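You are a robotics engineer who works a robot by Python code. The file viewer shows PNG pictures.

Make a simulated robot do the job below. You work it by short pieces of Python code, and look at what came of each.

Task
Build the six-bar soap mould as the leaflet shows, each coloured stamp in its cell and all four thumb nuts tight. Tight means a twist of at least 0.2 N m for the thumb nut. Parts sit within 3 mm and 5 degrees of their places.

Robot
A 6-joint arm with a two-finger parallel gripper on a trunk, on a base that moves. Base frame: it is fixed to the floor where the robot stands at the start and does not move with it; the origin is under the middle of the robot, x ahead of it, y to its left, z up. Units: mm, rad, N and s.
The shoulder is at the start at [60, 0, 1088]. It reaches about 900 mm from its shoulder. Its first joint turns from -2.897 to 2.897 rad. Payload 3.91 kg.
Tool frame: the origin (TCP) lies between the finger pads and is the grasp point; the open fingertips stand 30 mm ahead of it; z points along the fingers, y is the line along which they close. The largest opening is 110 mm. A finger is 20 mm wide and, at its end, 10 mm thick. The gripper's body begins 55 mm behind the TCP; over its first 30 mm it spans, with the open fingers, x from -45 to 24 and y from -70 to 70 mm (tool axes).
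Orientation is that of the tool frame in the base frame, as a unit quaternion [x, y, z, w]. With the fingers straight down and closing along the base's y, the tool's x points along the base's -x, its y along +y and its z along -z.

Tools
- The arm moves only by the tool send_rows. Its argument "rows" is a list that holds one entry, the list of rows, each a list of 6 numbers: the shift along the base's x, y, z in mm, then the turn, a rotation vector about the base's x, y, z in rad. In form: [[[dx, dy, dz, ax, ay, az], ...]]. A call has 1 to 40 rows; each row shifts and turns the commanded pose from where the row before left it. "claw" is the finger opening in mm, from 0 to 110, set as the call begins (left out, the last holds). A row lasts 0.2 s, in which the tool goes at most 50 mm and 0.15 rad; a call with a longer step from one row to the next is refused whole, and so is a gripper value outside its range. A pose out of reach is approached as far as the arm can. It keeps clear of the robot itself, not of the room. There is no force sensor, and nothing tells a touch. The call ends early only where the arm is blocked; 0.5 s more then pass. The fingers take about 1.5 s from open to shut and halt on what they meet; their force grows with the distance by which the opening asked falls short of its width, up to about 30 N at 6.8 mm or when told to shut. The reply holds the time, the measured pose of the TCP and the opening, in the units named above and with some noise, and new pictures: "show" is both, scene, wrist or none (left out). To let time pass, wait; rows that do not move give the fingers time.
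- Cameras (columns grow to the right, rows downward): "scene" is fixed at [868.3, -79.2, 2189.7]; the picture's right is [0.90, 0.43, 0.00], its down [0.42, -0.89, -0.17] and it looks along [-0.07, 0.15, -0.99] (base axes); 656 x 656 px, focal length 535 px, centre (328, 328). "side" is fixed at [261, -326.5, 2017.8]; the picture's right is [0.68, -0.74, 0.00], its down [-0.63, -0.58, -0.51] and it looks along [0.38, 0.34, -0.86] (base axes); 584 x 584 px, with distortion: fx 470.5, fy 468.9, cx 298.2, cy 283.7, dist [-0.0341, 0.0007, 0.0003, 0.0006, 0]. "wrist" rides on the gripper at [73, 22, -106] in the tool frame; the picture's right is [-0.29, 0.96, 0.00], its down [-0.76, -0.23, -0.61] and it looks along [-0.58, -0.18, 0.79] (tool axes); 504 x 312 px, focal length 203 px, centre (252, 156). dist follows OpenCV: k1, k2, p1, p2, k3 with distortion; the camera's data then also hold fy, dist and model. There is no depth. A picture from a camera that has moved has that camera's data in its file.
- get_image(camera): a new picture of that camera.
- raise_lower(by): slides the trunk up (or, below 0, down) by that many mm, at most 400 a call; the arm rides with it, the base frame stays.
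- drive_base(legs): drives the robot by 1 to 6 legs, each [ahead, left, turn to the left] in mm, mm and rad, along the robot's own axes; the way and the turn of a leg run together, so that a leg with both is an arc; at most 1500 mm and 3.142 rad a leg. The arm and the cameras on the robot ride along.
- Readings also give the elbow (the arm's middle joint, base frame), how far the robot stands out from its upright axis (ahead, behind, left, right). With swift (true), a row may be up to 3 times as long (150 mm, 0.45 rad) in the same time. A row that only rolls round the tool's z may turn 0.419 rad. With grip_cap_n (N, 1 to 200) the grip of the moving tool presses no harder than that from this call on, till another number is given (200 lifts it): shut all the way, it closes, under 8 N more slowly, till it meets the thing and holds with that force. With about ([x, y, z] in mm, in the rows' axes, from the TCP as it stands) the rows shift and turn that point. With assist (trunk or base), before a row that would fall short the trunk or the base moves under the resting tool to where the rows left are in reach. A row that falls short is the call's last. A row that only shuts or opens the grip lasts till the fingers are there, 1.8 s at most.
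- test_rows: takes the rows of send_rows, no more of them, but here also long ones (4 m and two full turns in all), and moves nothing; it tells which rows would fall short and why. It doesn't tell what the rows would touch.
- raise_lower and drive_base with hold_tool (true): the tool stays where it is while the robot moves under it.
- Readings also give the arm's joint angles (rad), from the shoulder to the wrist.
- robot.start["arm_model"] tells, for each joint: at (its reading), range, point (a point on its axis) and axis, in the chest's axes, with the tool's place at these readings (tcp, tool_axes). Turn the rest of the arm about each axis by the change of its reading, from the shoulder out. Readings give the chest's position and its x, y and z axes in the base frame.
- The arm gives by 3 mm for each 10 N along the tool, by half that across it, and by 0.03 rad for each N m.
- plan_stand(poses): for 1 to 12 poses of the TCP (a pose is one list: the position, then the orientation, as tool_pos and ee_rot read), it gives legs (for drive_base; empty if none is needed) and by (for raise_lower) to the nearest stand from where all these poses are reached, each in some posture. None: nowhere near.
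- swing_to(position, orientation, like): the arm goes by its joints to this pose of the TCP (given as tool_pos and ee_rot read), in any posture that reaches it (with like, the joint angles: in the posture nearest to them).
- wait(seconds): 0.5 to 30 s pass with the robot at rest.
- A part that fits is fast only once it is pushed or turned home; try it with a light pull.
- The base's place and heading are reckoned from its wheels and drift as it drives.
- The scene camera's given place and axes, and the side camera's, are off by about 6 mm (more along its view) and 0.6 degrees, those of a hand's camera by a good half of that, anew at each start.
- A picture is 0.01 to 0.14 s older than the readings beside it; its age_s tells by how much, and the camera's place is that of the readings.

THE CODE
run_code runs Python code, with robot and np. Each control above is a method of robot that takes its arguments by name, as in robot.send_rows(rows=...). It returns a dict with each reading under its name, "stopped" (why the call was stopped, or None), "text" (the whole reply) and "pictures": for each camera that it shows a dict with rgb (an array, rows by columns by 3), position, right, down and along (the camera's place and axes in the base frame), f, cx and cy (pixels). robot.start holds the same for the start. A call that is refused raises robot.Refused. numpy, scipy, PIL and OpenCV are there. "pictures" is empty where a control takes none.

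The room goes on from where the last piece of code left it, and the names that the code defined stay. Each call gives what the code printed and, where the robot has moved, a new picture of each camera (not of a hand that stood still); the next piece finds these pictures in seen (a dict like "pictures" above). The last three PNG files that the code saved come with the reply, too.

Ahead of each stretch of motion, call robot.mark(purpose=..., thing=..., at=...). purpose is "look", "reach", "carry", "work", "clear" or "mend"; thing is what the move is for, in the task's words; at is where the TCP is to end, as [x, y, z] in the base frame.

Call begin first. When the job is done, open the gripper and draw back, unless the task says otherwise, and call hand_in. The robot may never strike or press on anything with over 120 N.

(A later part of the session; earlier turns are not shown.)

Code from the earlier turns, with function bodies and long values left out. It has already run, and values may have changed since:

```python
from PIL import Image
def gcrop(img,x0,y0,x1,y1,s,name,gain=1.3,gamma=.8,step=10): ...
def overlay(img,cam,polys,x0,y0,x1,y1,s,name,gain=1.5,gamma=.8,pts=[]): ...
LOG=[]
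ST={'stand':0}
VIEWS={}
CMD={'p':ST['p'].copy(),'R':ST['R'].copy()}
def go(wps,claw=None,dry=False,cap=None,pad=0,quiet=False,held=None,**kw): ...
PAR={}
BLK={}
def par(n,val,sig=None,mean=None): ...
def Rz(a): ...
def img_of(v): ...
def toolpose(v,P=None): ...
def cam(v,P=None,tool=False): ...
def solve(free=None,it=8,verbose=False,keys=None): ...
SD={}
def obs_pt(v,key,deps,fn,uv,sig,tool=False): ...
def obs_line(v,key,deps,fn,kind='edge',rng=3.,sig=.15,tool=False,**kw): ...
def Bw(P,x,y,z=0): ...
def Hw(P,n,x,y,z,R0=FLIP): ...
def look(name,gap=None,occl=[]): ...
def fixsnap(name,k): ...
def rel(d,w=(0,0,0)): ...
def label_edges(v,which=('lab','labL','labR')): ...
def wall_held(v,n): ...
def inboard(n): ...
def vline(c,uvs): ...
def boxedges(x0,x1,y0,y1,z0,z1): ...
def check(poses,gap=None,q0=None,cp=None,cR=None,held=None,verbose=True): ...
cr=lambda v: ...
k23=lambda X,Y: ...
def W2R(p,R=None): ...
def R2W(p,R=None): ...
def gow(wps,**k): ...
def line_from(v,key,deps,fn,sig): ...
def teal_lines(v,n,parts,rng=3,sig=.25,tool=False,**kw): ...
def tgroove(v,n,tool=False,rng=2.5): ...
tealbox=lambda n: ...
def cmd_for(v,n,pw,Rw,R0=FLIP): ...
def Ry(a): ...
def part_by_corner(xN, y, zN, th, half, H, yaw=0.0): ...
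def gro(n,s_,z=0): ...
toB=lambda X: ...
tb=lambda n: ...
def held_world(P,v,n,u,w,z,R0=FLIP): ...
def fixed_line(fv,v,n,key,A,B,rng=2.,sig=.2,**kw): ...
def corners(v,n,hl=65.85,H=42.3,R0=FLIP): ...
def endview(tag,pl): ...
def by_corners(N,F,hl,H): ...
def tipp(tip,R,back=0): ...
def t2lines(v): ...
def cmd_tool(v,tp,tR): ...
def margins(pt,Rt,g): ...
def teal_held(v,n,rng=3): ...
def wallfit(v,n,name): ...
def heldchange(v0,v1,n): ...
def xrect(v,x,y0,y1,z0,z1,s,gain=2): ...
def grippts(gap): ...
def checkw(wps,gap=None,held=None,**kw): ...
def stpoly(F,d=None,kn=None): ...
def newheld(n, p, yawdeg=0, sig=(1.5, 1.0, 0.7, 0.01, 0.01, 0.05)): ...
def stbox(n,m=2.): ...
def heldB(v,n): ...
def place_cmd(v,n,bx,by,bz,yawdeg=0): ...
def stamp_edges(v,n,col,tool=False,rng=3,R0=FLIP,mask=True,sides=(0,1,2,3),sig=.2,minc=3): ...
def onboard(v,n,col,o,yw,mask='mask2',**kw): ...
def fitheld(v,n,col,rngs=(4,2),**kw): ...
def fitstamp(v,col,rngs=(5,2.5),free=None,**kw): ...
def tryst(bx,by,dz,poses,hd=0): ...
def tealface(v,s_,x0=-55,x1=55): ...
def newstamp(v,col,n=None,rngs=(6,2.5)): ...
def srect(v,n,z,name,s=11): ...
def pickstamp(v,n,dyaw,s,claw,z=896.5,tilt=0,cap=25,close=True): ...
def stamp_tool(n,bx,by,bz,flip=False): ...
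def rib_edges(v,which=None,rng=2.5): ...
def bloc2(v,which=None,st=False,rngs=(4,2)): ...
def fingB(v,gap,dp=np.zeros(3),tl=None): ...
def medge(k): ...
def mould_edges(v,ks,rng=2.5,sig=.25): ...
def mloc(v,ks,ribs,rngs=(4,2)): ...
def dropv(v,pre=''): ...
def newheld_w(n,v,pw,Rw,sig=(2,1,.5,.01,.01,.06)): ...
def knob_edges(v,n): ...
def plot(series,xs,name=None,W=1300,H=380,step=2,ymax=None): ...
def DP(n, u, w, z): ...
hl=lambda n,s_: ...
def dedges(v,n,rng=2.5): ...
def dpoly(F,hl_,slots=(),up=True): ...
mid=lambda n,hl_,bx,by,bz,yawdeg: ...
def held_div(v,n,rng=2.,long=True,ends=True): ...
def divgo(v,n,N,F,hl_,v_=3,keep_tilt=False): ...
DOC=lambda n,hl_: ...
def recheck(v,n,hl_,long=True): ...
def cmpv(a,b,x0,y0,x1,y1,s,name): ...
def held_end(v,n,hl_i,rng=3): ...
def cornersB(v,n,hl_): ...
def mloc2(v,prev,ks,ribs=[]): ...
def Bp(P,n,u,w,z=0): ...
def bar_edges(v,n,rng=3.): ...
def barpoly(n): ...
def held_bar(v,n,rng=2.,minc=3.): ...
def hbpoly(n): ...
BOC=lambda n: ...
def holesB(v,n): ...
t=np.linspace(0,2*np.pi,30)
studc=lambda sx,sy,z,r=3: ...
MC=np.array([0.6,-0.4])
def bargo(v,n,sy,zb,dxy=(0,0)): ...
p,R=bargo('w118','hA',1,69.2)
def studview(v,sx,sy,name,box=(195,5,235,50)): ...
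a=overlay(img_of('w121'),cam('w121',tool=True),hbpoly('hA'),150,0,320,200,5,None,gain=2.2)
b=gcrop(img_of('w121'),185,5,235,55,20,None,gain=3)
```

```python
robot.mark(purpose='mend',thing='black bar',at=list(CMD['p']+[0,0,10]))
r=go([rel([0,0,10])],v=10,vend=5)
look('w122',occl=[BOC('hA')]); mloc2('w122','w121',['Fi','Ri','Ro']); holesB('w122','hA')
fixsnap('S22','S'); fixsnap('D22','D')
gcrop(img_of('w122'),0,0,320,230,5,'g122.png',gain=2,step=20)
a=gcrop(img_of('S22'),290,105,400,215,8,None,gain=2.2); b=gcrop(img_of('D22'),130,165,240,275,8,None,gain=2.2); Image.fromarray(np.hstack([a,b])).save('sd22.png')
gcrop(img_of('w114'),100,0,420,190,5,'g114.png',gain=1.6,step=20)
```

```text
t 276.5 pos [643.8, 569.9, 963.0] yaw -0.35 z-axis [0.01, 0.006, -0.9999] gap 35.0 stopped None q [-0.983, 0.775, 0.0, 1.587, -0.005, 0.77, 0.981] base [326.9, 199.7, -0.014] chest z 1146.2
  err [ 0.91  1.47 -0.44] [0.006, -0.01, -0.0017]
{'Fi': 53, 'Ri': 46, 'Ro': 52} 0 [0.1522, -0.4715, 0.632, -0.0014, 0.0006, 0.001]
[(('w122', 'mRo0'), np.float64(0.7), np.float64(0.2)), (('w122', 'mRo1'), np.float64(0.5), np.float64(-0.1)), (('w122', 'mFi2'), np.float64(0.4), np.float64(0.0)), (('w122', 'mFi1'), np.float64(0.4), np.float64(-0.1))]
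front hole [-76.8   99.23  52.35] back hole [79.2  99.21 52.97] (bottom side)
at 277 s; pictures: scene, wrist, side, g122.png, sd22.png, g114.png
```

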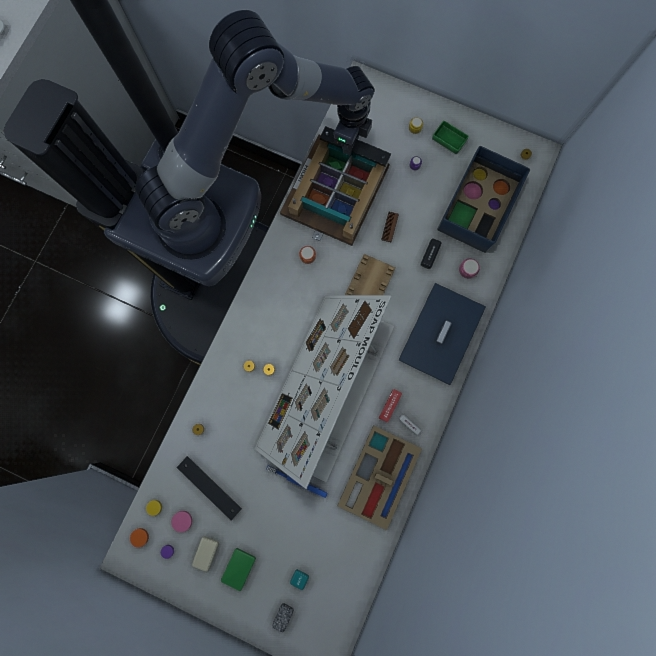

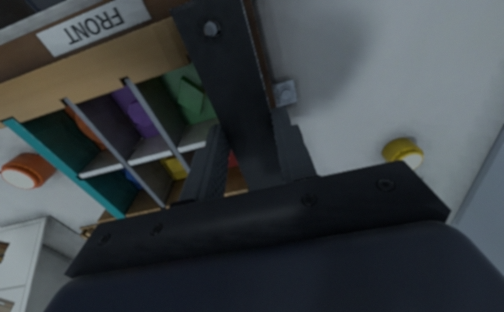

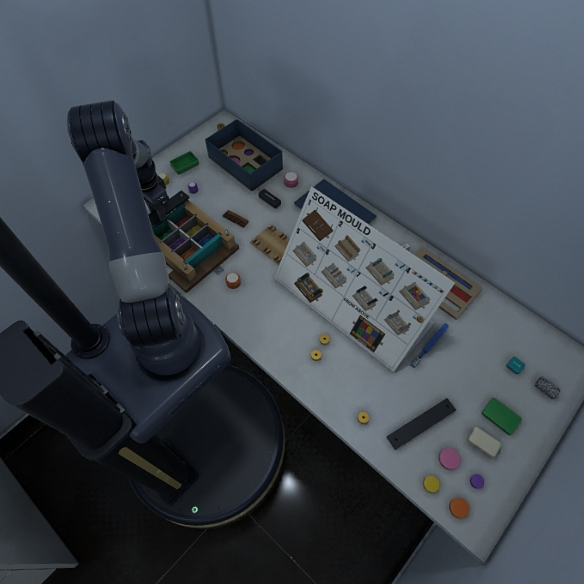

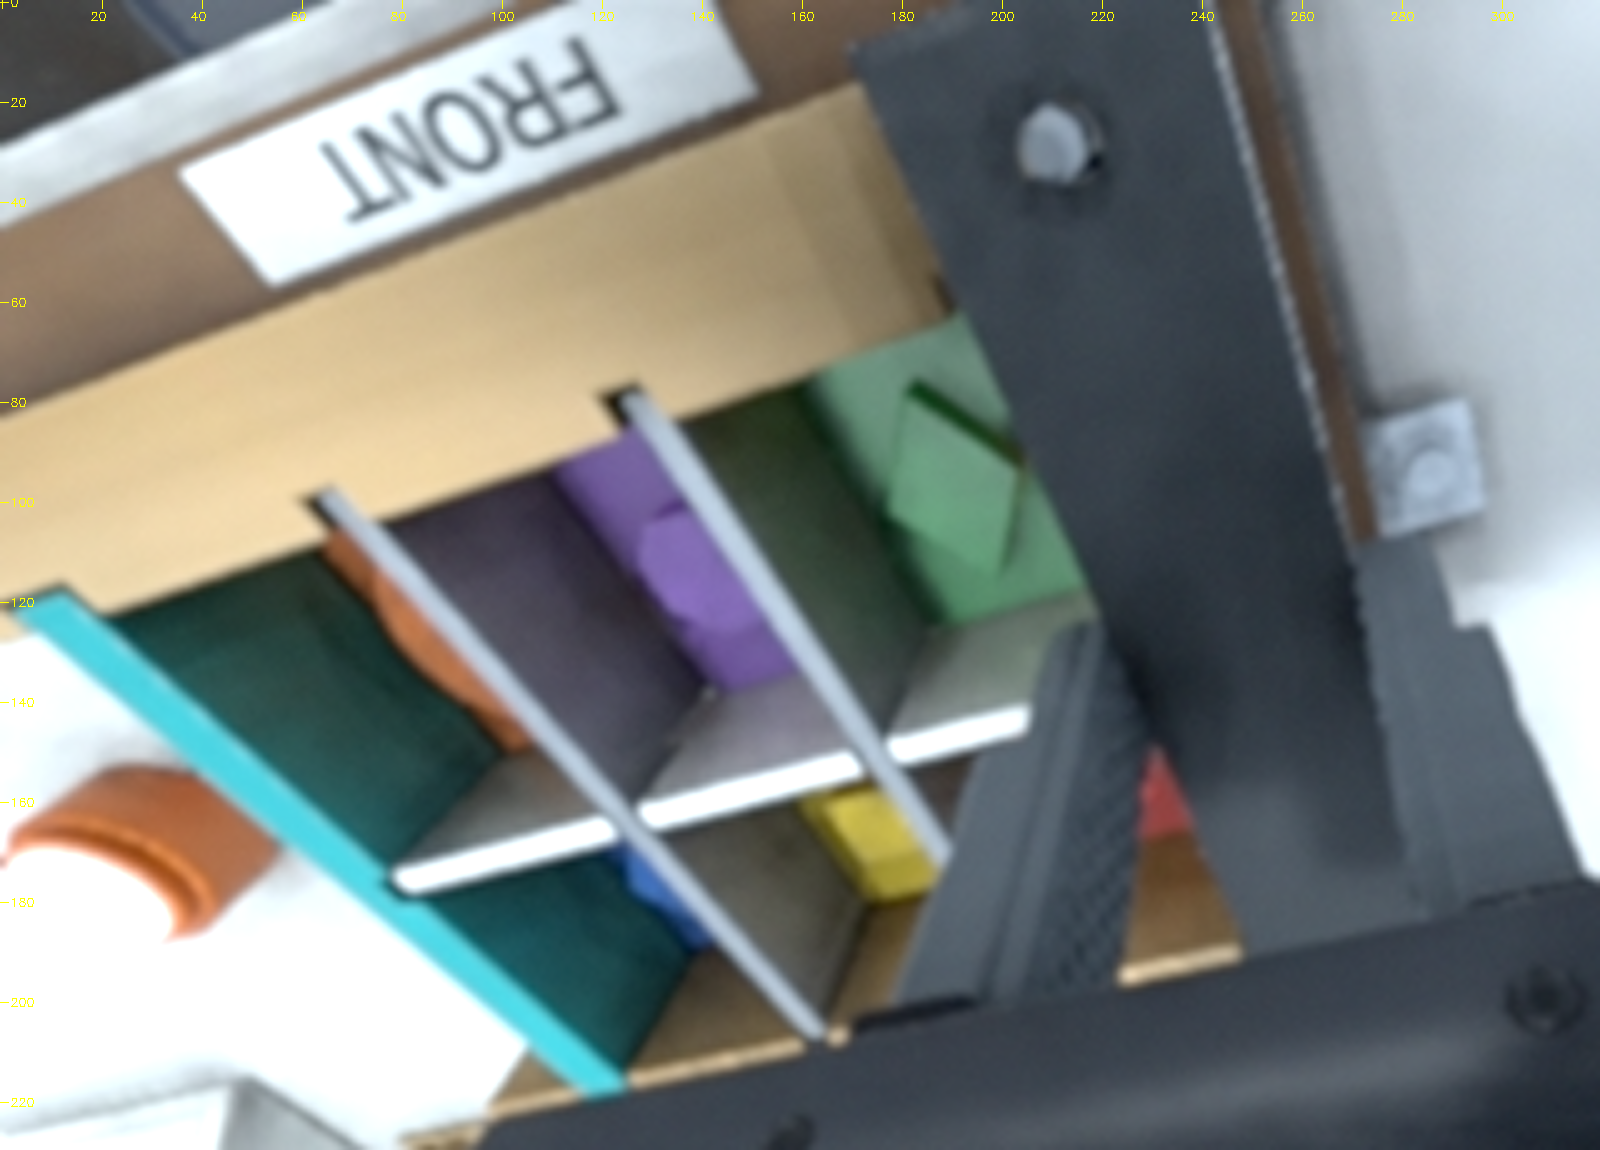

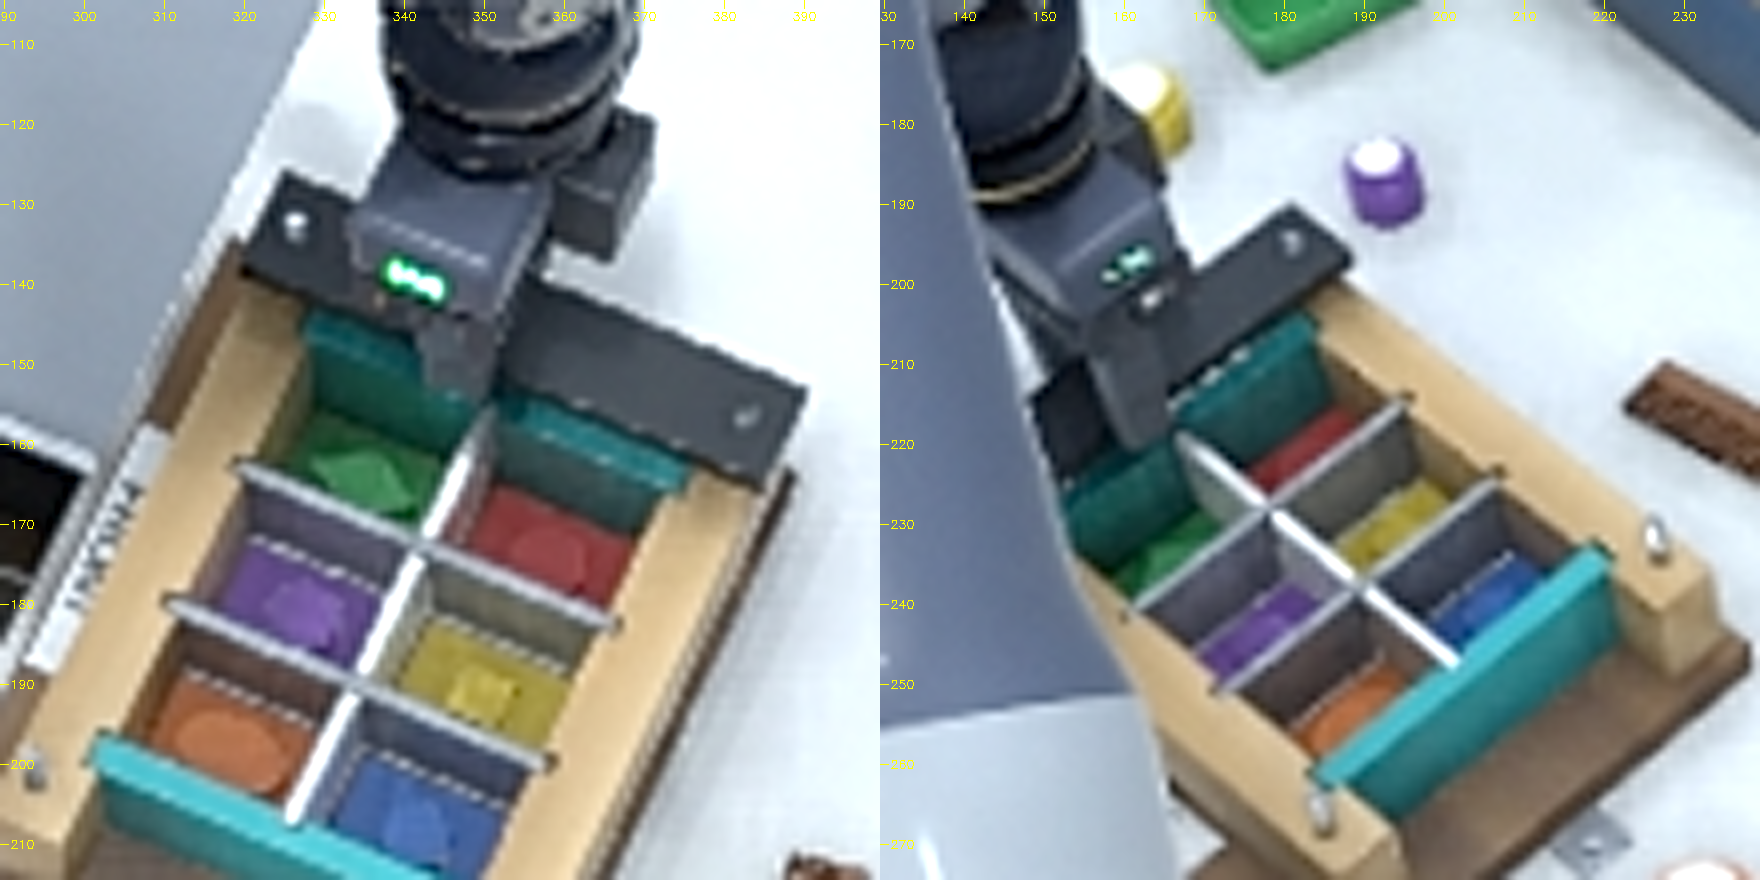

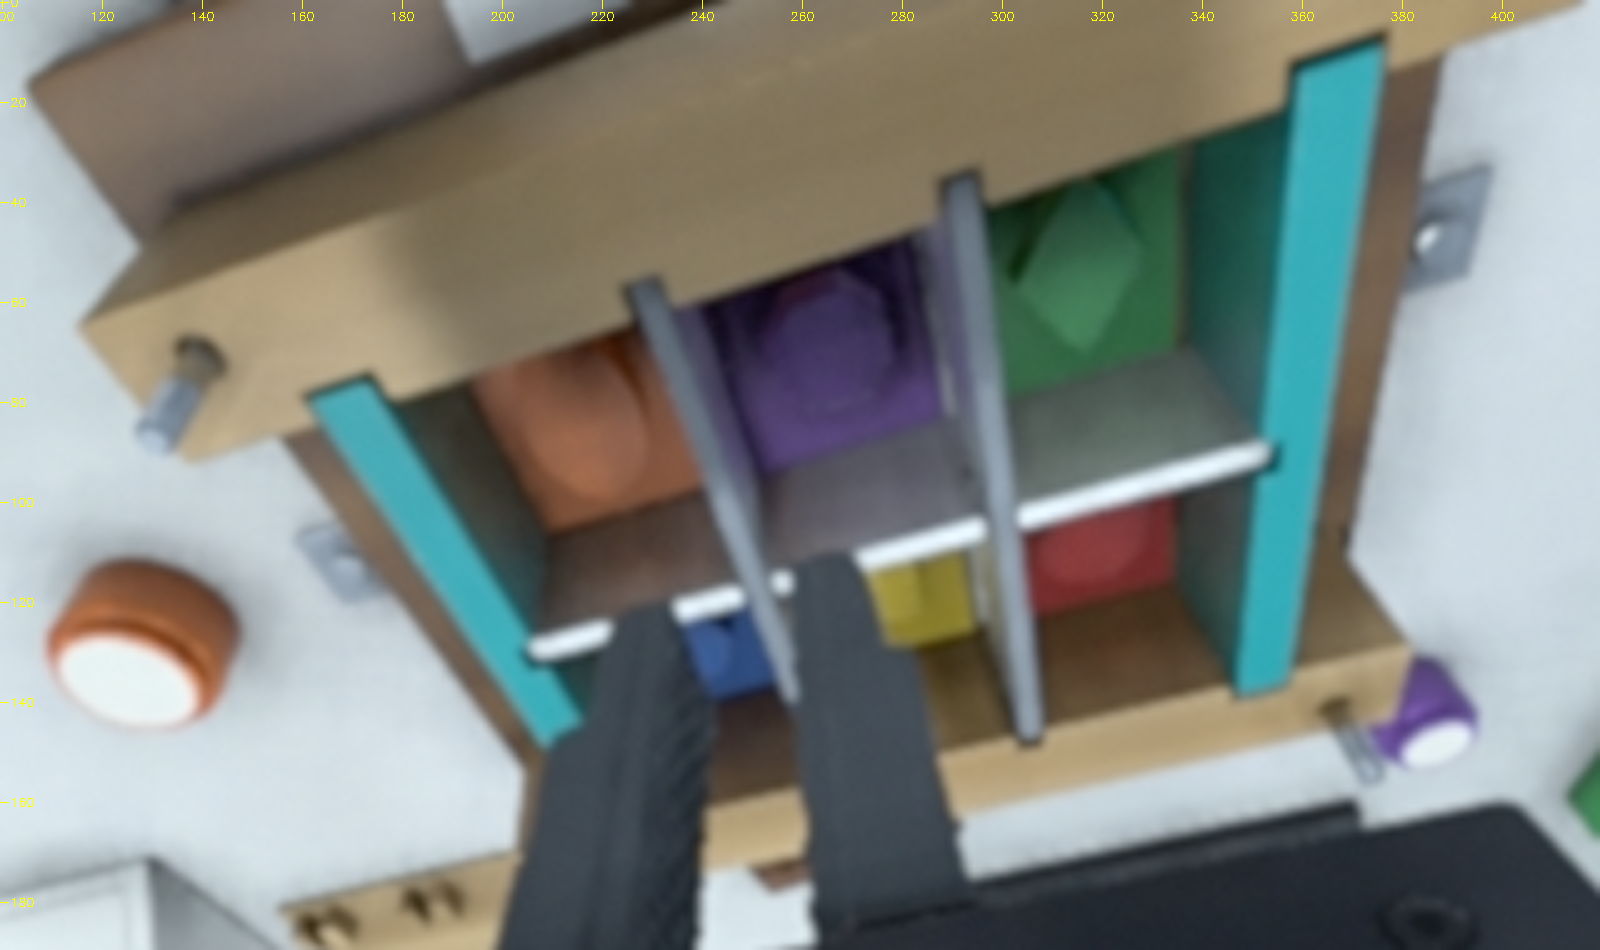

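```python
print(ST['r']['text'])
for l in LOG:
    z=l['chest position'][2]
    if min(abs(z-1087.8),abs(z-1147.8))>.45: print(l['clock'],l['tool_pos'],l['chest position'],l['finger_gap'],l['joint angles'])
for l in LOG[-4:]: print({k:l[k] for k in l})
cmpv('w121','w122',60,0,300,230,3,'c122.png')
```

```text
7, -0.972]
42.5 [575.0, 467.3, 1000.4] [328.6, -78.1, 1086.9] 26.1 [-1.243, 0.897, 0.0, 0.984, 0.003, 1.258, 2.801]
43.7 [576.0, 466.7, 984.7] [328.4, -78.1, 1086.9] 26.1 [-1.239, 0.918, 0.0, 0.998, 0.005, 1.223, 2.796]
45.1 [576.3, 465.5, 927.1] [328.6, -78.1, 1086.9] 26.1 [-1.239, 0.995, 0.0, 1.042, 0.003, 1.101, 2.796]
45.8 [576.7, 466.9, 927.8] [328.6, -78.1, 1086.9] 50.3 [-1.239, 0.997, 0.0, 1.04, 0.003, 1.105, 2.796]
48.4 [681.4, 500.6, 1019.7] [328.8, -78.0, 1086.9] 50.3 [-1.105, 1.119, 0.0, 0.503, -0.003, 1.52, 1.883]
60.0 [677.8, 503.5, 1020.1] [326.4, 493.1, 1087.1] 50.3 [-0.037, 0.192, 0.0, 2.021, -0.003, 0.927, 0.819]
84.4 [1105.8, 614.0, 919.8] [328.7, 493.2, 1087.3] 18.1 [-0.182, 1.309, 0.0, 0.452, -0.065, 1.086, 1.792]
85.0 [1106.6, 613.0, 919.2] [328.8, 493.2, 1087.3] 11.5 [-0.182, 1.311, 0.0, 0.449, -0.065, 1.087, 1.794]
91.3 [651.3, 558.5, 984.3] [327.0, 492.5, 1088.4] 11.5 [-0.246, 0.23, 0.0, 2.124, -0.005, 0.78, 0.253]
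92.1 [652.9, 557.2, 981.5] [326.9, 492.5, 1088.4] 11.5 [-0.248, 0.244, 0.0, 2.117, -0.021, 0.782, 0.258]
93.6 [653.3, 555.2, 974.9] [326.9, 492.7, 1088.4] 11.5 [-0.239, 0.265, 0.0, 2.124, -0.017, 0.752, 0.248]
94.7 [652.5, 555.7, 938.4] [326.9, 492.5, 1088.5] 11.5 [-0.244, 0.377, 0.0, 2.155, -0.026, 0.613, 0.26]
95.1 [652.5, 555.8, 938.4] [326.7, 492.4, 1088.5] 11.5 [-0.246, 0.377, 0.0, 2.155, -0.028, 0.613, 0.262]
95.7 [652.7, 556.5, 937.4] [327.0, 492.5, 1088.3] 30.2 [-0.25, 0.386, 0.0, 2.155, -0.031, 0.606, 0.269]
111.2 [669.9, 475.3, 1064.1] [327.2, 492.5, 1148.7] 26.1 [0.065, 0.208, 0.0, 2.072, 0.002, 0.859, -0.052]
164.8 [625.6, 430.8, 965.1] [422.8, -60.9, 1147.2] 24.7 [-1.3, 0.892, 0.0, 1.337, -0.003, 0.908, 1.297]
166.7 [627.5, 430.0, 917.6] [422.9, -60.9, 1147.2] 24.7 [-1.299, 0.981, 0.0, 1.339, -0.003, 0.817, 1.295]
167.8 [619.9, 423.7, 916.8] [422.9, -60.9, 1147.2] 24.7 [-1.306, 0.97, 0.0, 1.37, -0.003, 0.798, 1.302]
168.4 [620.1, 423.8, 916.5] [422.8, -61.1, 1147.3] 24.7 [-1.306, 0.97, 0.0, 1.372, -0.005, 0.792, 1.304]
169.4 [619.4, 423.7, 916.4] [422.9, -61.1, 1147.2] 24.7 [-1.307, 0.969, 0.0, 1.374, -0.005, 0.789, 1.306]
169.9 [619.3, 422.5, 915.7] [422.9, -60.9, 1147.2] 28.8 [-1.309, 0.97, 0.0, 1.375, -0.005, 0.785, 1.307]
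171.6 [620.8, 426.0, 1011.2] [422.8, -60.9, 1147.2] 28.7 [-1.309, 0.794, 0.0, 1.347, -0.005, 0.993, 1.306]
182.3 [616.7, -126.3, 952.6] [328.9, 198.3, 1147.0] 35.8 [1.0, 0.784, 0.0, 1.644, 0.14, 0.904, -2.672]
183.6 [620.0, -127.9, 897.3] [329.0, 198.2, 1147.0] 31.7 [0.988, 0.918, 0.0, 1.625, 0.138, 0.792, -2.737]
184.5 [618.4, -127.4, 897.2] [329.0, 198.3, 1147.1] 20.0 [0.99, 0.918, 0.0, 1.625, 0.138, 0.794, -2.738]
191.6 [634.9, 513.6, 918.1] [328.8, 199.3, 1148.3] 20.0 [-0.815, 0.829, 0.0, 1.728, 0.332, 0.665, -2.004]
199.5 [673.6, -240.4, 950.5] [329.2, 197.1, 1148.3] 36.5 [0.979, 0.941, 0.0, 1.29, -0.002, 0.92, -2.592]
200.7 [676.5, -239.4, 897.6] [329.2, 197.0, 1148.3] 34.3 [0.976, 1.051, 0.0, 1.278, -0.002, 0.824, -2.58]
201.7 [676.8, -239.6, 898.1] [329.2, 197.0, 1148.3] 23.1 [0.974, 1.051, 0.0, 1.274, -0.005, 0.829, -2.576]
218.8 [818.1, 325.4, 949.6] [329.0, 199.8, 1147.2] 22.2 [-0.3, 0.801, 0.0, 1.597, 0.005, 0.737, 0.281]
220.3 [817.3, 325.0, 913.7] [329.0, 199.9, 1147.2] 18.0 [-0.298, 0.885, 0.0, 1.59, 0.003, 0.661, 0.29]
221.1 [817.3, 325.4, 913.9] [329.1, 199.9, 1147.2] 4.0 [-0.3, 0.885, 0.0, 1.59, 0.003, 0.663, 0.291]
225.0 [653.1, 460.7, 977.1] [328.6, 200.3, 1147.2] 4.0 [-0.791, 0.611, 0.0, 1.859, 0.01, 0.665, -0.798]
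225.7 [654.5, 459.0, 976.8] [328.5, 200.2, 1147.2] 4.0 [-0.784, 0.611, 0.0, 1.855, 0.01, 0.665, -0.805]
226.5 [655.7, 459.3, 966.7] [328.6, 200.3, 1147.2] 4.0 [-0.785, 0.637, 0.0, 1.857, 0.01, 0.639, -0.803]
227.7 [655.2, 458.7, 933.8] [328.6, 200.3, 1147.2] 4.0 [-0.785, 0.724, 0.0, 1.861, 0.012, 0.546, -0.805]
228.5 [655.5, 459.7, 930.3] [328.5, 198.8, 1148.3] 4.0 [-0.789, 0.737, 0.0, 1.854, 0.0, 0.545, -0.792]
234.6 [810.2, 277.2, 946.2] [328.0, 198.9, 1148.5] 17.9 [-0.199, 0.777, 0.0, 1.667, 0.002, 0.689, 0.188]
235.5 [810.3, 280.2, 912.4] [328.1, 198.9, 1148.5] 17.9 [-0.204, 0.86, 0.0, 1.653, 0.012, 0.63, 0.194]
236.3 [810.0, 280.1, 912.7] [328.0, 198.8, 1148.5] 3.8 [-0.204, 0.859, 0.0, 1.653, 0.009, 0.634, 0.195]
239.4 [634.0, 495.2, 974.9] [328.6, 199.7, 1147.0] 3.8 [-0.892, 0.635, 0.0, 1.805, 0.003, 0.703, 0.88]
240.0 [636.0, 499.1, 976.4] [328.7, 199.8, 1147.0] 3.8 [-0.892, 0.642, 0.0, 1.792, 0.003, 0.707, 0.881]
240.5 [635.6, 499.9, 976.5] [328.7, 199.8, 1147.0] 3.8 [-0.895, 0.644, 0.0, 1.792, 0.003, 0.705, 0.883]
241.1 [634.6, 497.4, 973.9] [328.7, 199.7, 1147.0] 3.8 [-0.897, 0.644, 0.0, 1.801, 0.003, 0.698, 0.885]
241.6 [636.0, 498.1, 973.7] [328.7, 199.8, 1147.0] 3.8 [-0.894, 0.648, 0.0, 1.796, 0.003, 0.698, 0.883]
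242.5 [634.8, 497.6, 966.4] [328.7, 199.8, 1147.0] 3.8 [-0.895, 0.665, 0.0, 1.801, 0.003, 0.677, 0.883]
243.4 [634.8, 496.9, 953.7] [328.7, 199.8, 1147.0] 3.8 [-0.892, 0.698, 0.0, 1.803, 0.003, 0.644, 0.88]
244.3 [635.6, 497.6, 945.0] [328.7, 199.5, 1147.0] 3.8 [-0.895, 0.721, 0.0, 1.799, 0.0, 0.628, 0.887]
246.4 [635.7, 498.9, 927.6] [328.3, 199.3, 1149.1] 16.0 [-0.89, 0.766, 0.0, 1.798, 0.016, 0.581, 0.869]
247.9 [641.8, 472.7, 1003.7] [328.3, 199.0, 1149.1] 16.0 [-0.834, 0.555, 0.0, 1.829, 0.012, 0.761, 0.815]
250.5 [772.7, 237.0, 947.0] [329.1, 198.9, 1148.6] 16.0 [-0.124, 0.663, 0.0, 1.957, -0.066, 0.305, 0.182]
251.5 [778.5, 235.6, 914.8] [329.3, 198.9, 1148.7] 16.0 [-0.12, 0.763, 0.0, 1.93, -0.094, 0.241, 0.206]
252.0 [778.3, 235.6, 914.4] [329.2, 198.9, 1148.6] 3.7 [-0.12, 0.764, 0.0, 1.93, -0.098, 0.241, 0.208]
275.8 [644.6, 569.7, 965.4] [327.9, 197.7, 1149.4] 35.3 [-0.986, 0.775, 0.0, 1.581, -0.01, 0.777, 0.986]
276.5 [643.8, 569.9, 963.0] [328.5, 199.3, 1146.2] 35.0 [-0.983, 0.775, 0.0, 1.587, -0.005, 0.77, 0.981]
{'stopped': None, 'clock': 273.9, 'tool_pos': [644.2, 568.9, 981.4], 'ee_rot': [0.005, 1.0, 0.003, 0.005], 'finger_gap': 35.1, 'joint angles': [-0.983, 0.738, 0.0, 1.581, -0.005, 0.812, 0.981], 'elbow': [514.1, 379.8, 1436.1], "joints allow a turn about the tool's z of": [1.92, -3.84], 'trunk travel left (down, up)': [-588.0, 2.0], 'robot x, y, heading': [326.8, 199.6, -0.014], 'stands out': [366.0, 296.0, 434.0, 296.0], 'chest position': [327.9, 200.0, 1147.9], 'chest axes': [[0.9999, -0.0136, -0.0004], [0.0136, 0.9999, -0.0014], [0.0004, 0.0014, 1.0]]}
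{'stopped': None, 'clock': 274.8, 'tool_pos': [643.9, 569.4, 973.4], 'ee_rot': [0.005, 1.0, 0.003, 0.005], 'finger_gap': 35.1, 'joint angles': [-0.984, 0.754, 0.0, 1.587, -0.005, 0.791, 0.983], 'elbow': [516.5, 383.5, 1432.8], "joints allow a turn about the tool's z of": [1.92, -3.84], 'trunk travel left (down, up)': [-588.0, 2.0], 'robot x, y, heading': [326.8, 199.6, -0.014], 'stands out': [365.0, 296.0, 433.0, 296.0], 'chest position': [327.9, 200.0, 1147.9], 'chest axes': [[0.9999, -0.0136, -0.0004], [0.0136, 0.9999, -0.0014], [0.0004, 0.0014, 1.0]]}
{'stopped': None, 'clock': 275.8, 'tool_pos': [644.6, 569.7, 965.4], 'ee_rot': [0.004, 1.0, 0.001, 0.006], 'finger_gap': 35.3, 'joint angles': [-0.986, 0.775, 0.0, 1.581, -0.01, 0.777, 0.986], 'elbow': [517.9, 390.1, 1429.9], "joints allow a turn about the tool's z of": [1.92, -4.014], 'trunk travel left (down, up)': [-588.0, 2.0], 'robot x, y, heading': [326.8, 199.6, -0.014], 'stands out': [365.0, 296.0, 434.0, 296.0], 'chest position': [327.9, 197.7, 1149.4], 'chest axes': [[0.9999, -0.0137, 0.0005], [0.0137, 0.9999, 0.0001], [-0.0005, -0.0001, 1.0]]}
{'stopped': None, 'clock': 276.5, 'tool_pos': [643.8, 569.9, 963.0], 'ee_rot': [0.003, 1.0, 0.003, 0.005], 'finger_gap': 35.0, 'joint angles': [-0.983, 0.775, 0.0, 1.587, -0.005, 0.77, 0.981], 'elbow': [517.9, 390.1, 1429.9], "joints allow a turn about the tool's z of": [1.92, -3.84], 'trunk travel left (down, up)': [-588.0, 2.0], 'robot x, y, heading': [326.9, 199.7, -0.014], 'stands out': [366.0, 296.0, 433.0, 296.0], 'chest position': [328.5, 199.3, 1146.2], 'chest axes': [[0.9999, -0.0135, -0.0004], [0.0135, 0.9999, -0.0013], [0.0004, 0.0013, 1.0]]}
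at 277 s; pictures: none, as the robot has not moved
```

```python
def holeview(v,n,ztip,box=(195,10,230,45),s=18,dx=0,dy=0):
    c=cam(v,tool=True); cs=lambda z,r,dx=0,dy=0:[Hw(PAR,n,-78+dx+r*np.cos(x),dy+r*np.sin(x),z) for x in t]
    return np.vstack([overlay(img_of(v),c,[cs(0,3.8),cs(ztip-1.5,3,dx,dy),cs(ztip,2,dx,dy)],*box,s,None,gain=3),gcrop(img_of(v),*box,s,None,gain=3)])
Image.fromarray(np.hstack([holeview('w120','hA',-.7),holeview('w121','hA',6.5),holeview('w122','hA',7)])).save('hv.png')
# best pictures of a stud
best=[]
for v,w in VIEWS.items():
    if 'fixed' in w or 'dv_'+v not in PAR: continue
    c=cam(v)
    for sx in(1,-1):
        for sy in(1,-1):
            A=Bw(PAR,sx*78,sy*98,42); B=Bw(PAR,sx*78,sy*98,67)
            if (A-c.p)@c.R[2]<30: continue
            U=c.proj(np.array([A,B]))
            if (U[:,0]>8).all() and (U[:,0]<496).all() and (U[:,1]>8).all() and (U[:,1]<300).all() and 'mask' in w and not w['mask'][int(U[0,1]),int(U[0,0])] and not w['mask'][int(U[1,1]),int(U[1,0])]:
                best.append((np.linalg.norm(U[1]-U[0]),v,sx,sy,U.mean(0)))
best.sort(key=lambda x:-x[0]); ims=[]
for L,v,sx,sy,u in best[:8]:
    print(round(L),v,sx,sy,u); x0=int(np.clip(u[0]-35,0,434)); y0=int(np.clip(u[1]-35,0,242))
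    ims.append(overlay(img_of(v),cam(v),[],x0,y0,x0+70,y0+70,6,None,gain=1.8,pts=[Bw(PAR,sx*78+.6,sy*98-.4,z) for z in(42,54,67)]))
Image.fromarray(np.vstack([np.hstack(ims[:4]),np.hstack(ims[4:])])).save('studs.png')
```

```text
50 w72 1 1 [ 31.37 163.95]
43 w111 -1 1 [474.39  24.32]
41 w64 -1 -1 [ 93.85 124.13]
40 w66 -1 -1 [110.89 132.31]
39 w65 -1 -1 [112.54 131.67]
39 w60 1 -1 [121.39 122.88]
39 w59 1 -1 [119.98 123.3 ]
39 w58 1 -1 [107.91 110.9 ]
at 277 s; pictures: hv.png, studs.png
```

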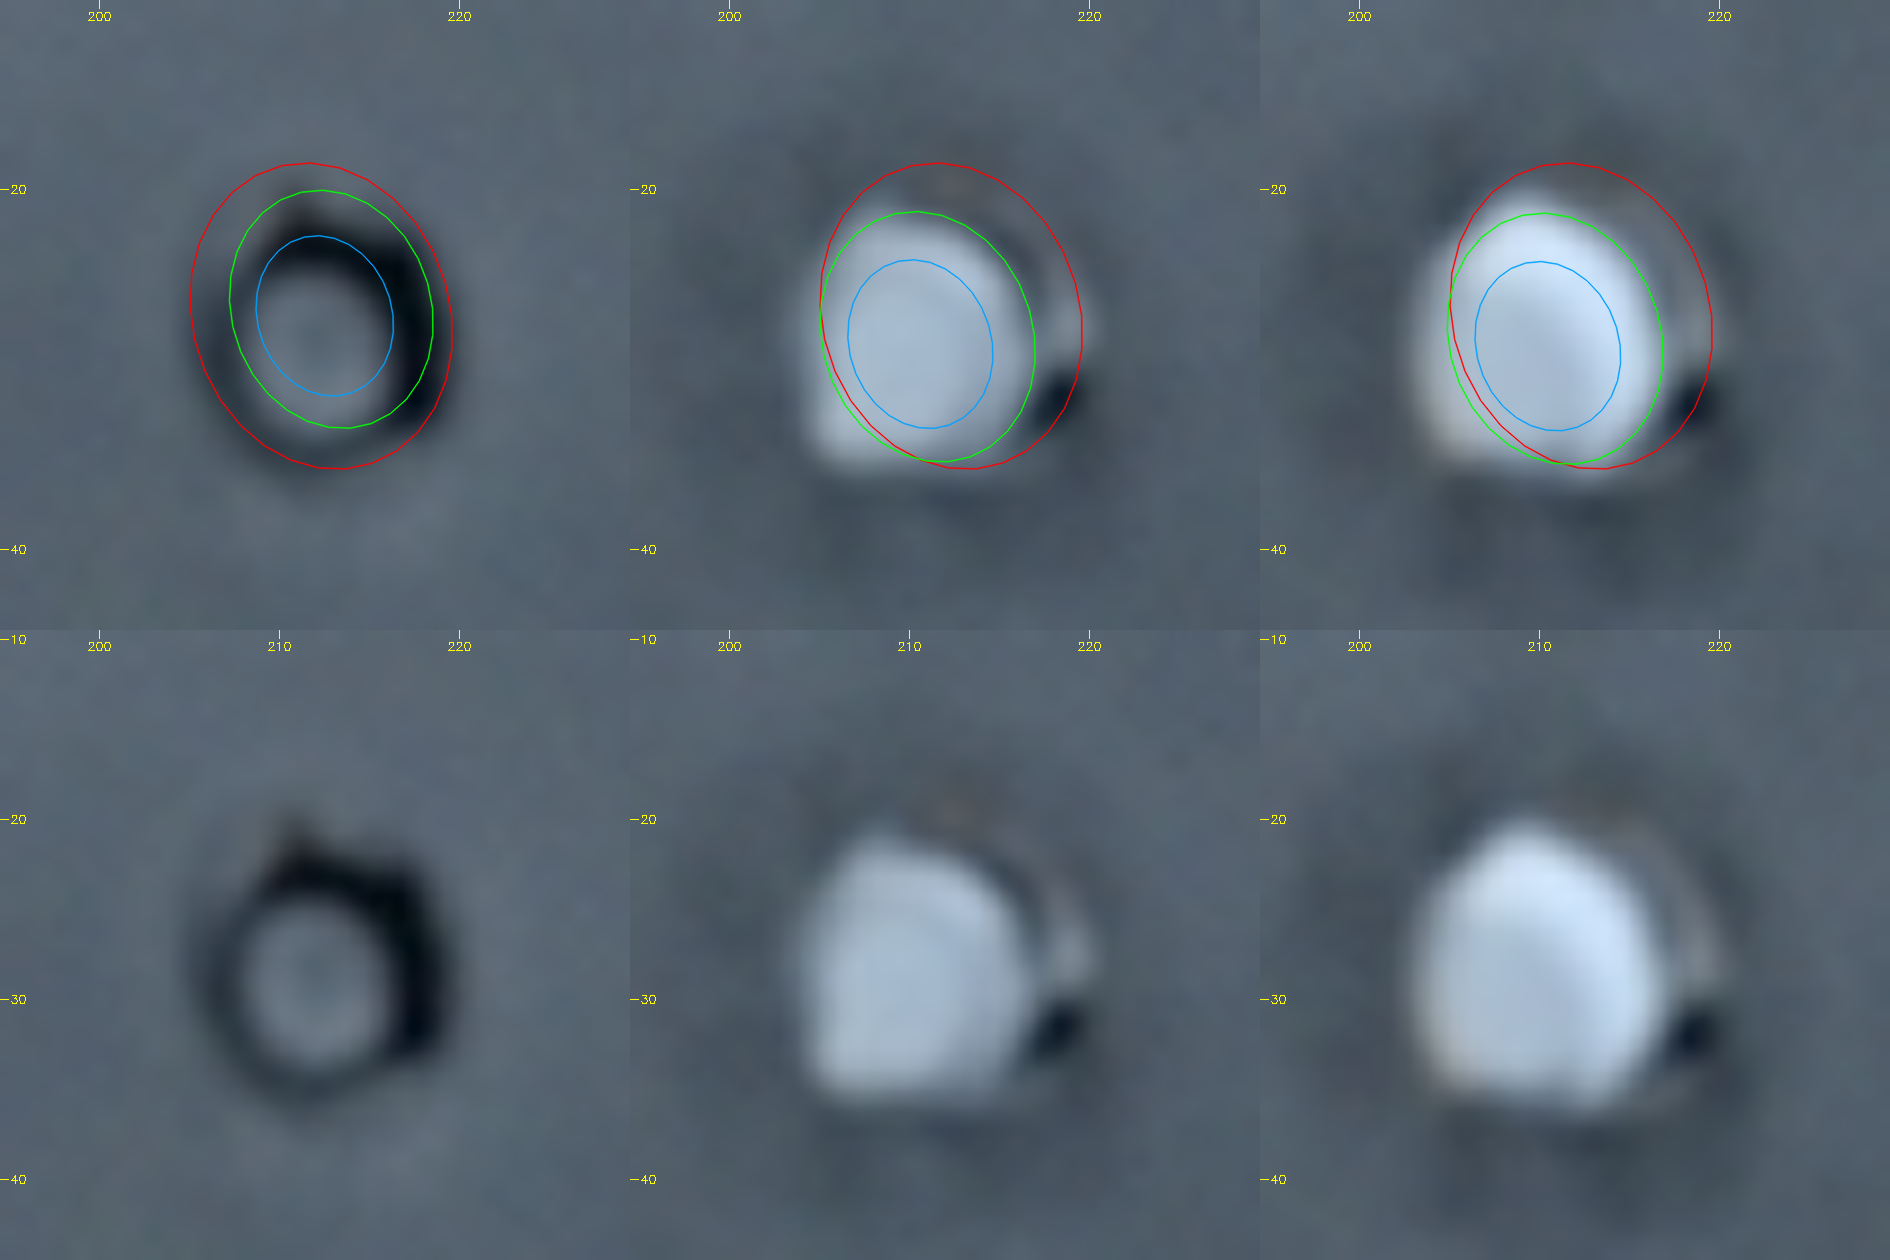

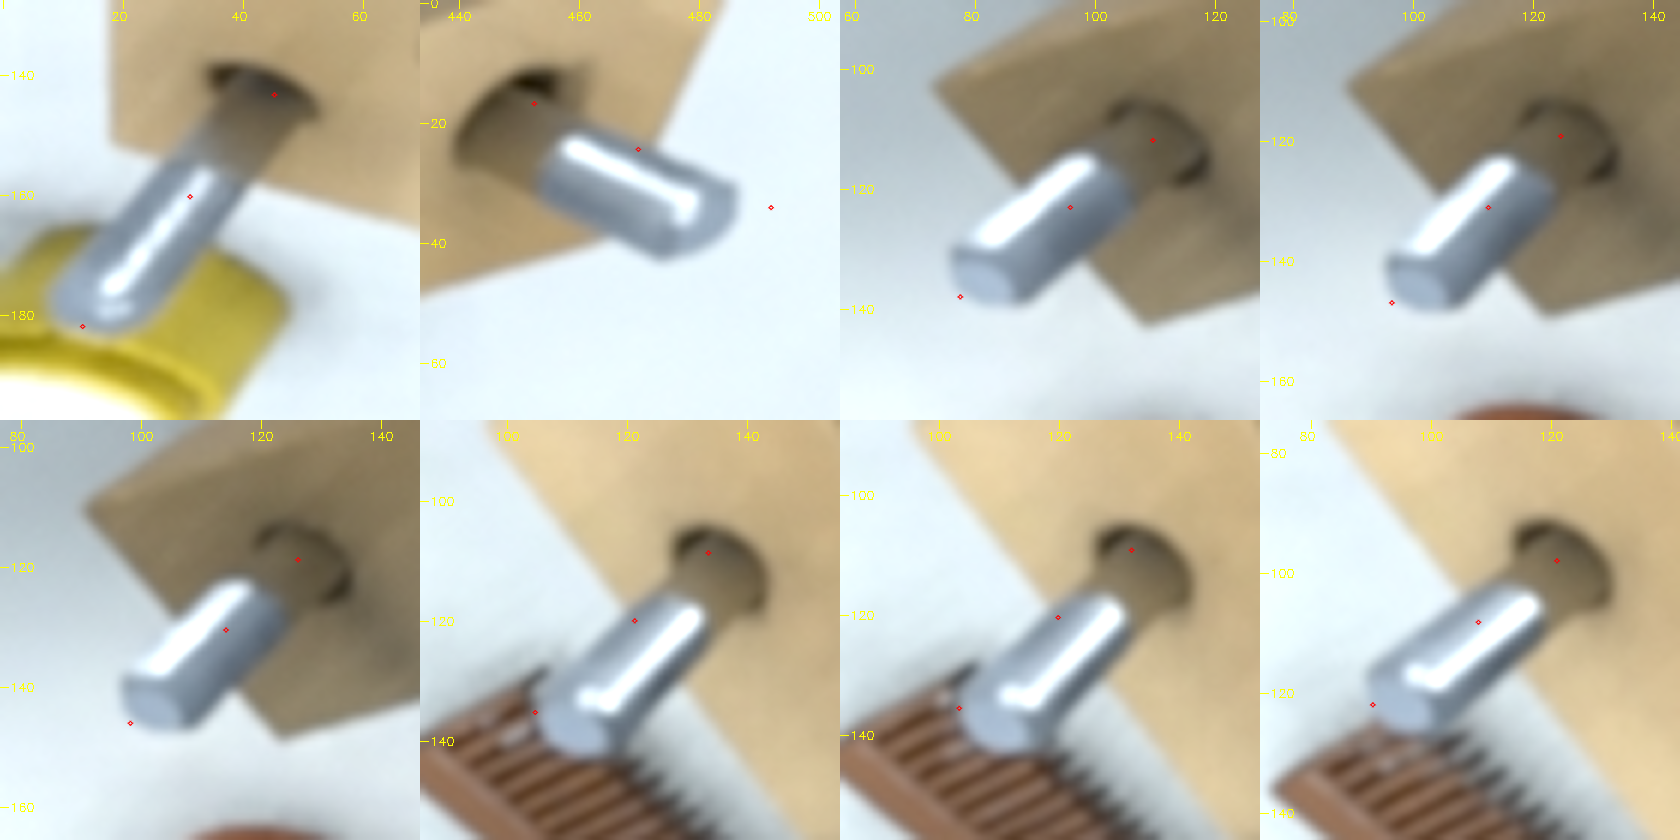

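```python
SN={(-1,1):'FL',(1,1):'BL',(-1,-1):'FR',(1,-1):'BR'}
for k,n in SN.items(): par('sd'+n,[k[0]*78+.6,k[1]*98-.4],[2,2])
par('sdr',[3.,65.],[.3,3])
def stud_sil(v,n,z0=50,z1=61,rng=2.5):
    c=cam(v); s=PAR['sd'+n]; d=toB(c.p)[:2]-s; L=np.linalg.norm(d); d/=L; e=np.array([-d[1],d[0]]); cnt=0
    if L<25: return 0
    for s_ in(1,-1):
        cnt+=obs_line(v,'sil%s%d'%(n,s_),['sd'+n,'sdr'],lambda P,s_=s_:(Bw(P,*(P['sd'+n]+s_*e*P['sdr'][0]),z0),Bw(P,*(P['sd'+n]+s_*e*P['sdr'][0]),z1)),'edge',rng,.3,minc=5,step=2.)
    return cnt
cand=[(L,v,SN[sx,sy]) for L,v,sx,sy,u in best if L>16 and any(k[0]==v and k[1].startswith('mFi') or k[0]==v and k[1].startswith('mBi') for k in BLK) and int(v[1:])<118]
print(len(cand),{n:sum(1 for c in cand if c[2]==n) for n in SN.values()})
for r_ in(3.5,2,1.5):
    for L,v,n in cand: stud_sil(v,n,rng=r_)
    solve(free=['sd'+n for n in SN.values()]+['sdr'],verbose=True,it=3)
for v,n,uv in(('w64','FR',(81.3,136.7)),('w66','FR',(101.3,145.3)),('w65','FR',(102.7,144.7)),('w60','BR',(112.2,139.2)),('w59','BR',(109.7,139.7)),('w58','BR',(95.8,123.8))):
    obs_pt(v,'tip'+n,['sd'+n,'sdr'],lambda P,n=n:Bw(P,*P['sd'+n],P['sdr'][1]),uv,.5)
solve(free=['sd'+n for n in SN.values()]+['sdr'],verbose=True,it=3)
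for n in SN.values(): print(n,PAR['sd'+n],SD['sd'+n])
print(PAR['sdr'],SD['sdr'])
ims=[]
for L,v,sx,sy,u in best[:8]:
    x0=int(np.clip(u[0]-35,0,434)); y0=int(np.clip(u[1]-35,0,242)); s=PAR['sd'+SN[sx,sy]]
    cs=lambda z,r:[Bw(PAR,s[0]+r*np.cos(x),s[1]+r*np.sin(x),z) for x in t]
    ims.append(overlay(img_of(v),cam(v),[cs(42.2,3),cs(53,3),cs(PAR['sdr'][1],2)],x0,y0,x0+70,y0+70,6,None,gain=1.8))
Image.fromarray(np.vstack([np.hstack(ims[:4]),np.hstack(ims[4:])])).save('studs.png')
```

```text
38 {'FL': 5, 'BL': 5, 'FR': 19, 'BR': 9}
cost 1954.5 nres 360 npar 10 it 2
cost 505.1 nres 284 npar 10 it 2
cost 459.0 nres 306 npar 10 it 2
cost 557.1 nres 318 npar 10 it 2
FL [-77.47  98.61] [0.04 0.07]
BL [78.03 96.16] [0.05 0.13]
FR [-75.85 -98.35] [0.03 0.09]
BR [ 78.57 -97.49] [0.07 0.03]
[ 2.65 65.12] [0.01 0.17]
at 277 s; pictures: studs.png
```

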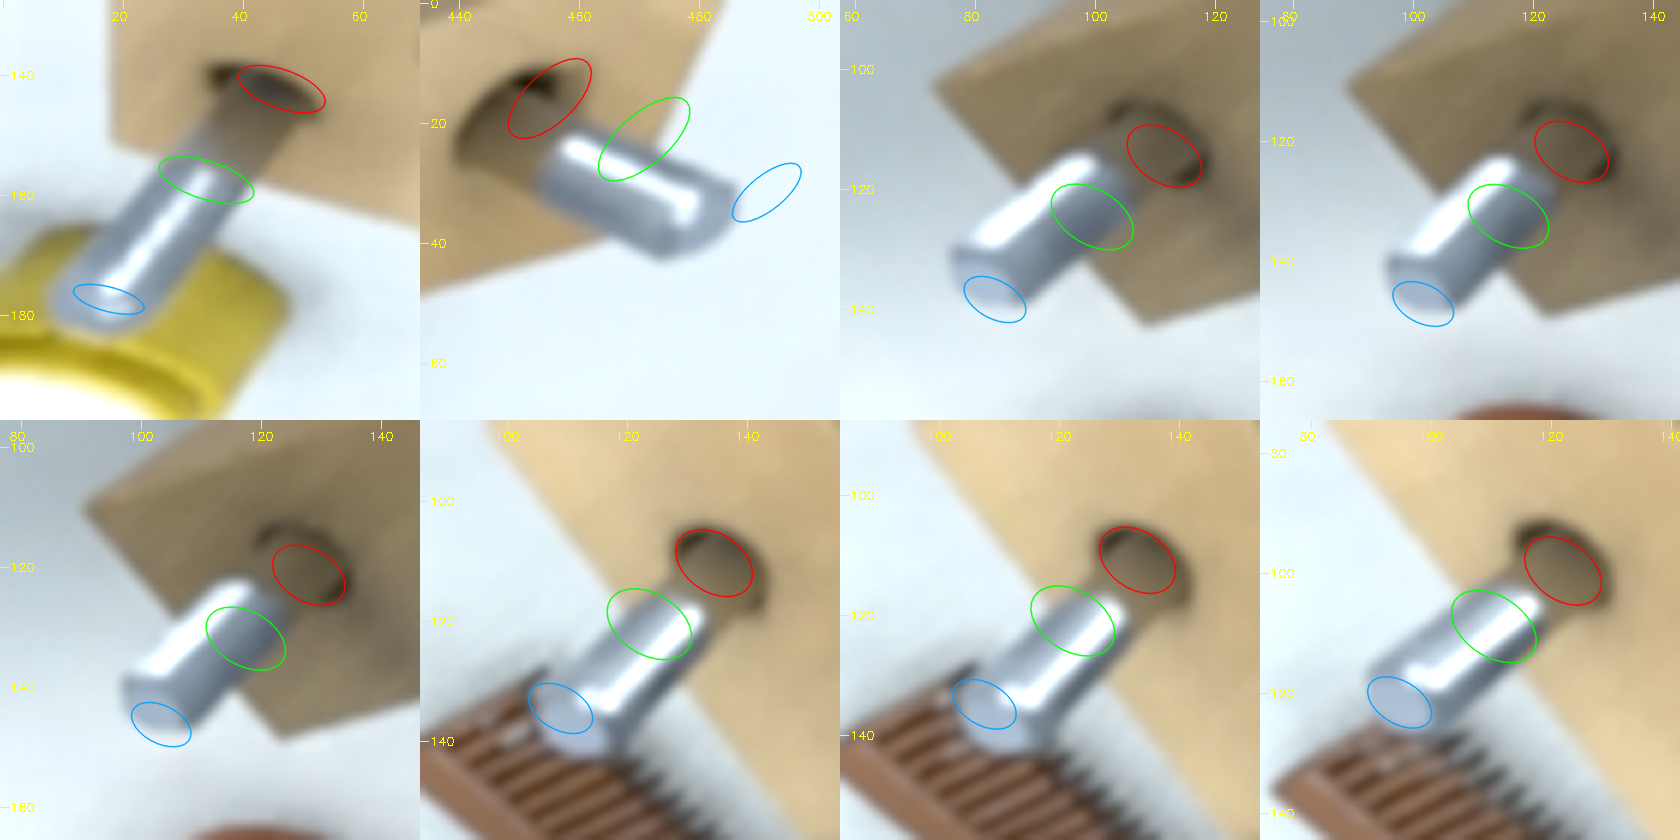

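```python
for k in [k for k in BLK if isinstance(k[1],str) and (k[1].startswith('sil') or k[1] in('tipFR','tipBR'))]: BLK.pop(k)
robot.mark(purpose='mend',thing='black bar',at=list(CMD['p']+[0.2,-1,-4]))
r=go([rel([0.2,-1.0,0]),rel([0.2,-1.0,-4])],v=2,vend=2,blend=.3)
print(ST['r']['chest axes'])
look('w123',occl=[BOC('hA')]); mloc2('w123','w122',['Fi','Ri','Ro']); F,K=holesB('w123','hA')
Image.fromarray(np.hstack([holeview('w122','hA',5.5),holeview('w123','hA',65-7-F[2])])).save('hv.png')
```

```text
t 277.4 pos [644.1, 568.5, 957.9] yaw -0.46 z-axis [0.01, 0.006, -0.9999] gap 35.0 stopped None q [-0.983, 0.782, 0.0, 1.592, -0.005, 0.757, 0.981] base [326.8, 199.7, -0.014] chest z 1146.3
  err [ 1.01  1.07 -1.54] [0.006, -0.01, -0.0037]
[[0.9999, -0.0136, -0.0004], [0.0136, 0.9999, -0.0015], [0.0004, 0.0014, 1.0]]
{'Fi': 53, 'Ri': 45, 'Ro': 50} 0 [0.3333, 0.0528, 0.0085, -0.0002, 0.0004, 0.0016]
[(('w123', 'mRo0'), np.float64(0.7), np.float64(0.1)), (('w123', 'mRo1'), np.float64(0.5), np.float64(-0.2)), (('w123', 'mFi2'), np.float64(0.4), np.float64(0.1)), (('w123', 'mFi1'), np.float64(0.4), np.float64(-0.1))]
front hole [-76.85  97.5   47.9 ] back hole [79.14 97.27 48.54] (bottom side)
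at 277 s; pictures: scene, wrist, side, hv.png
```

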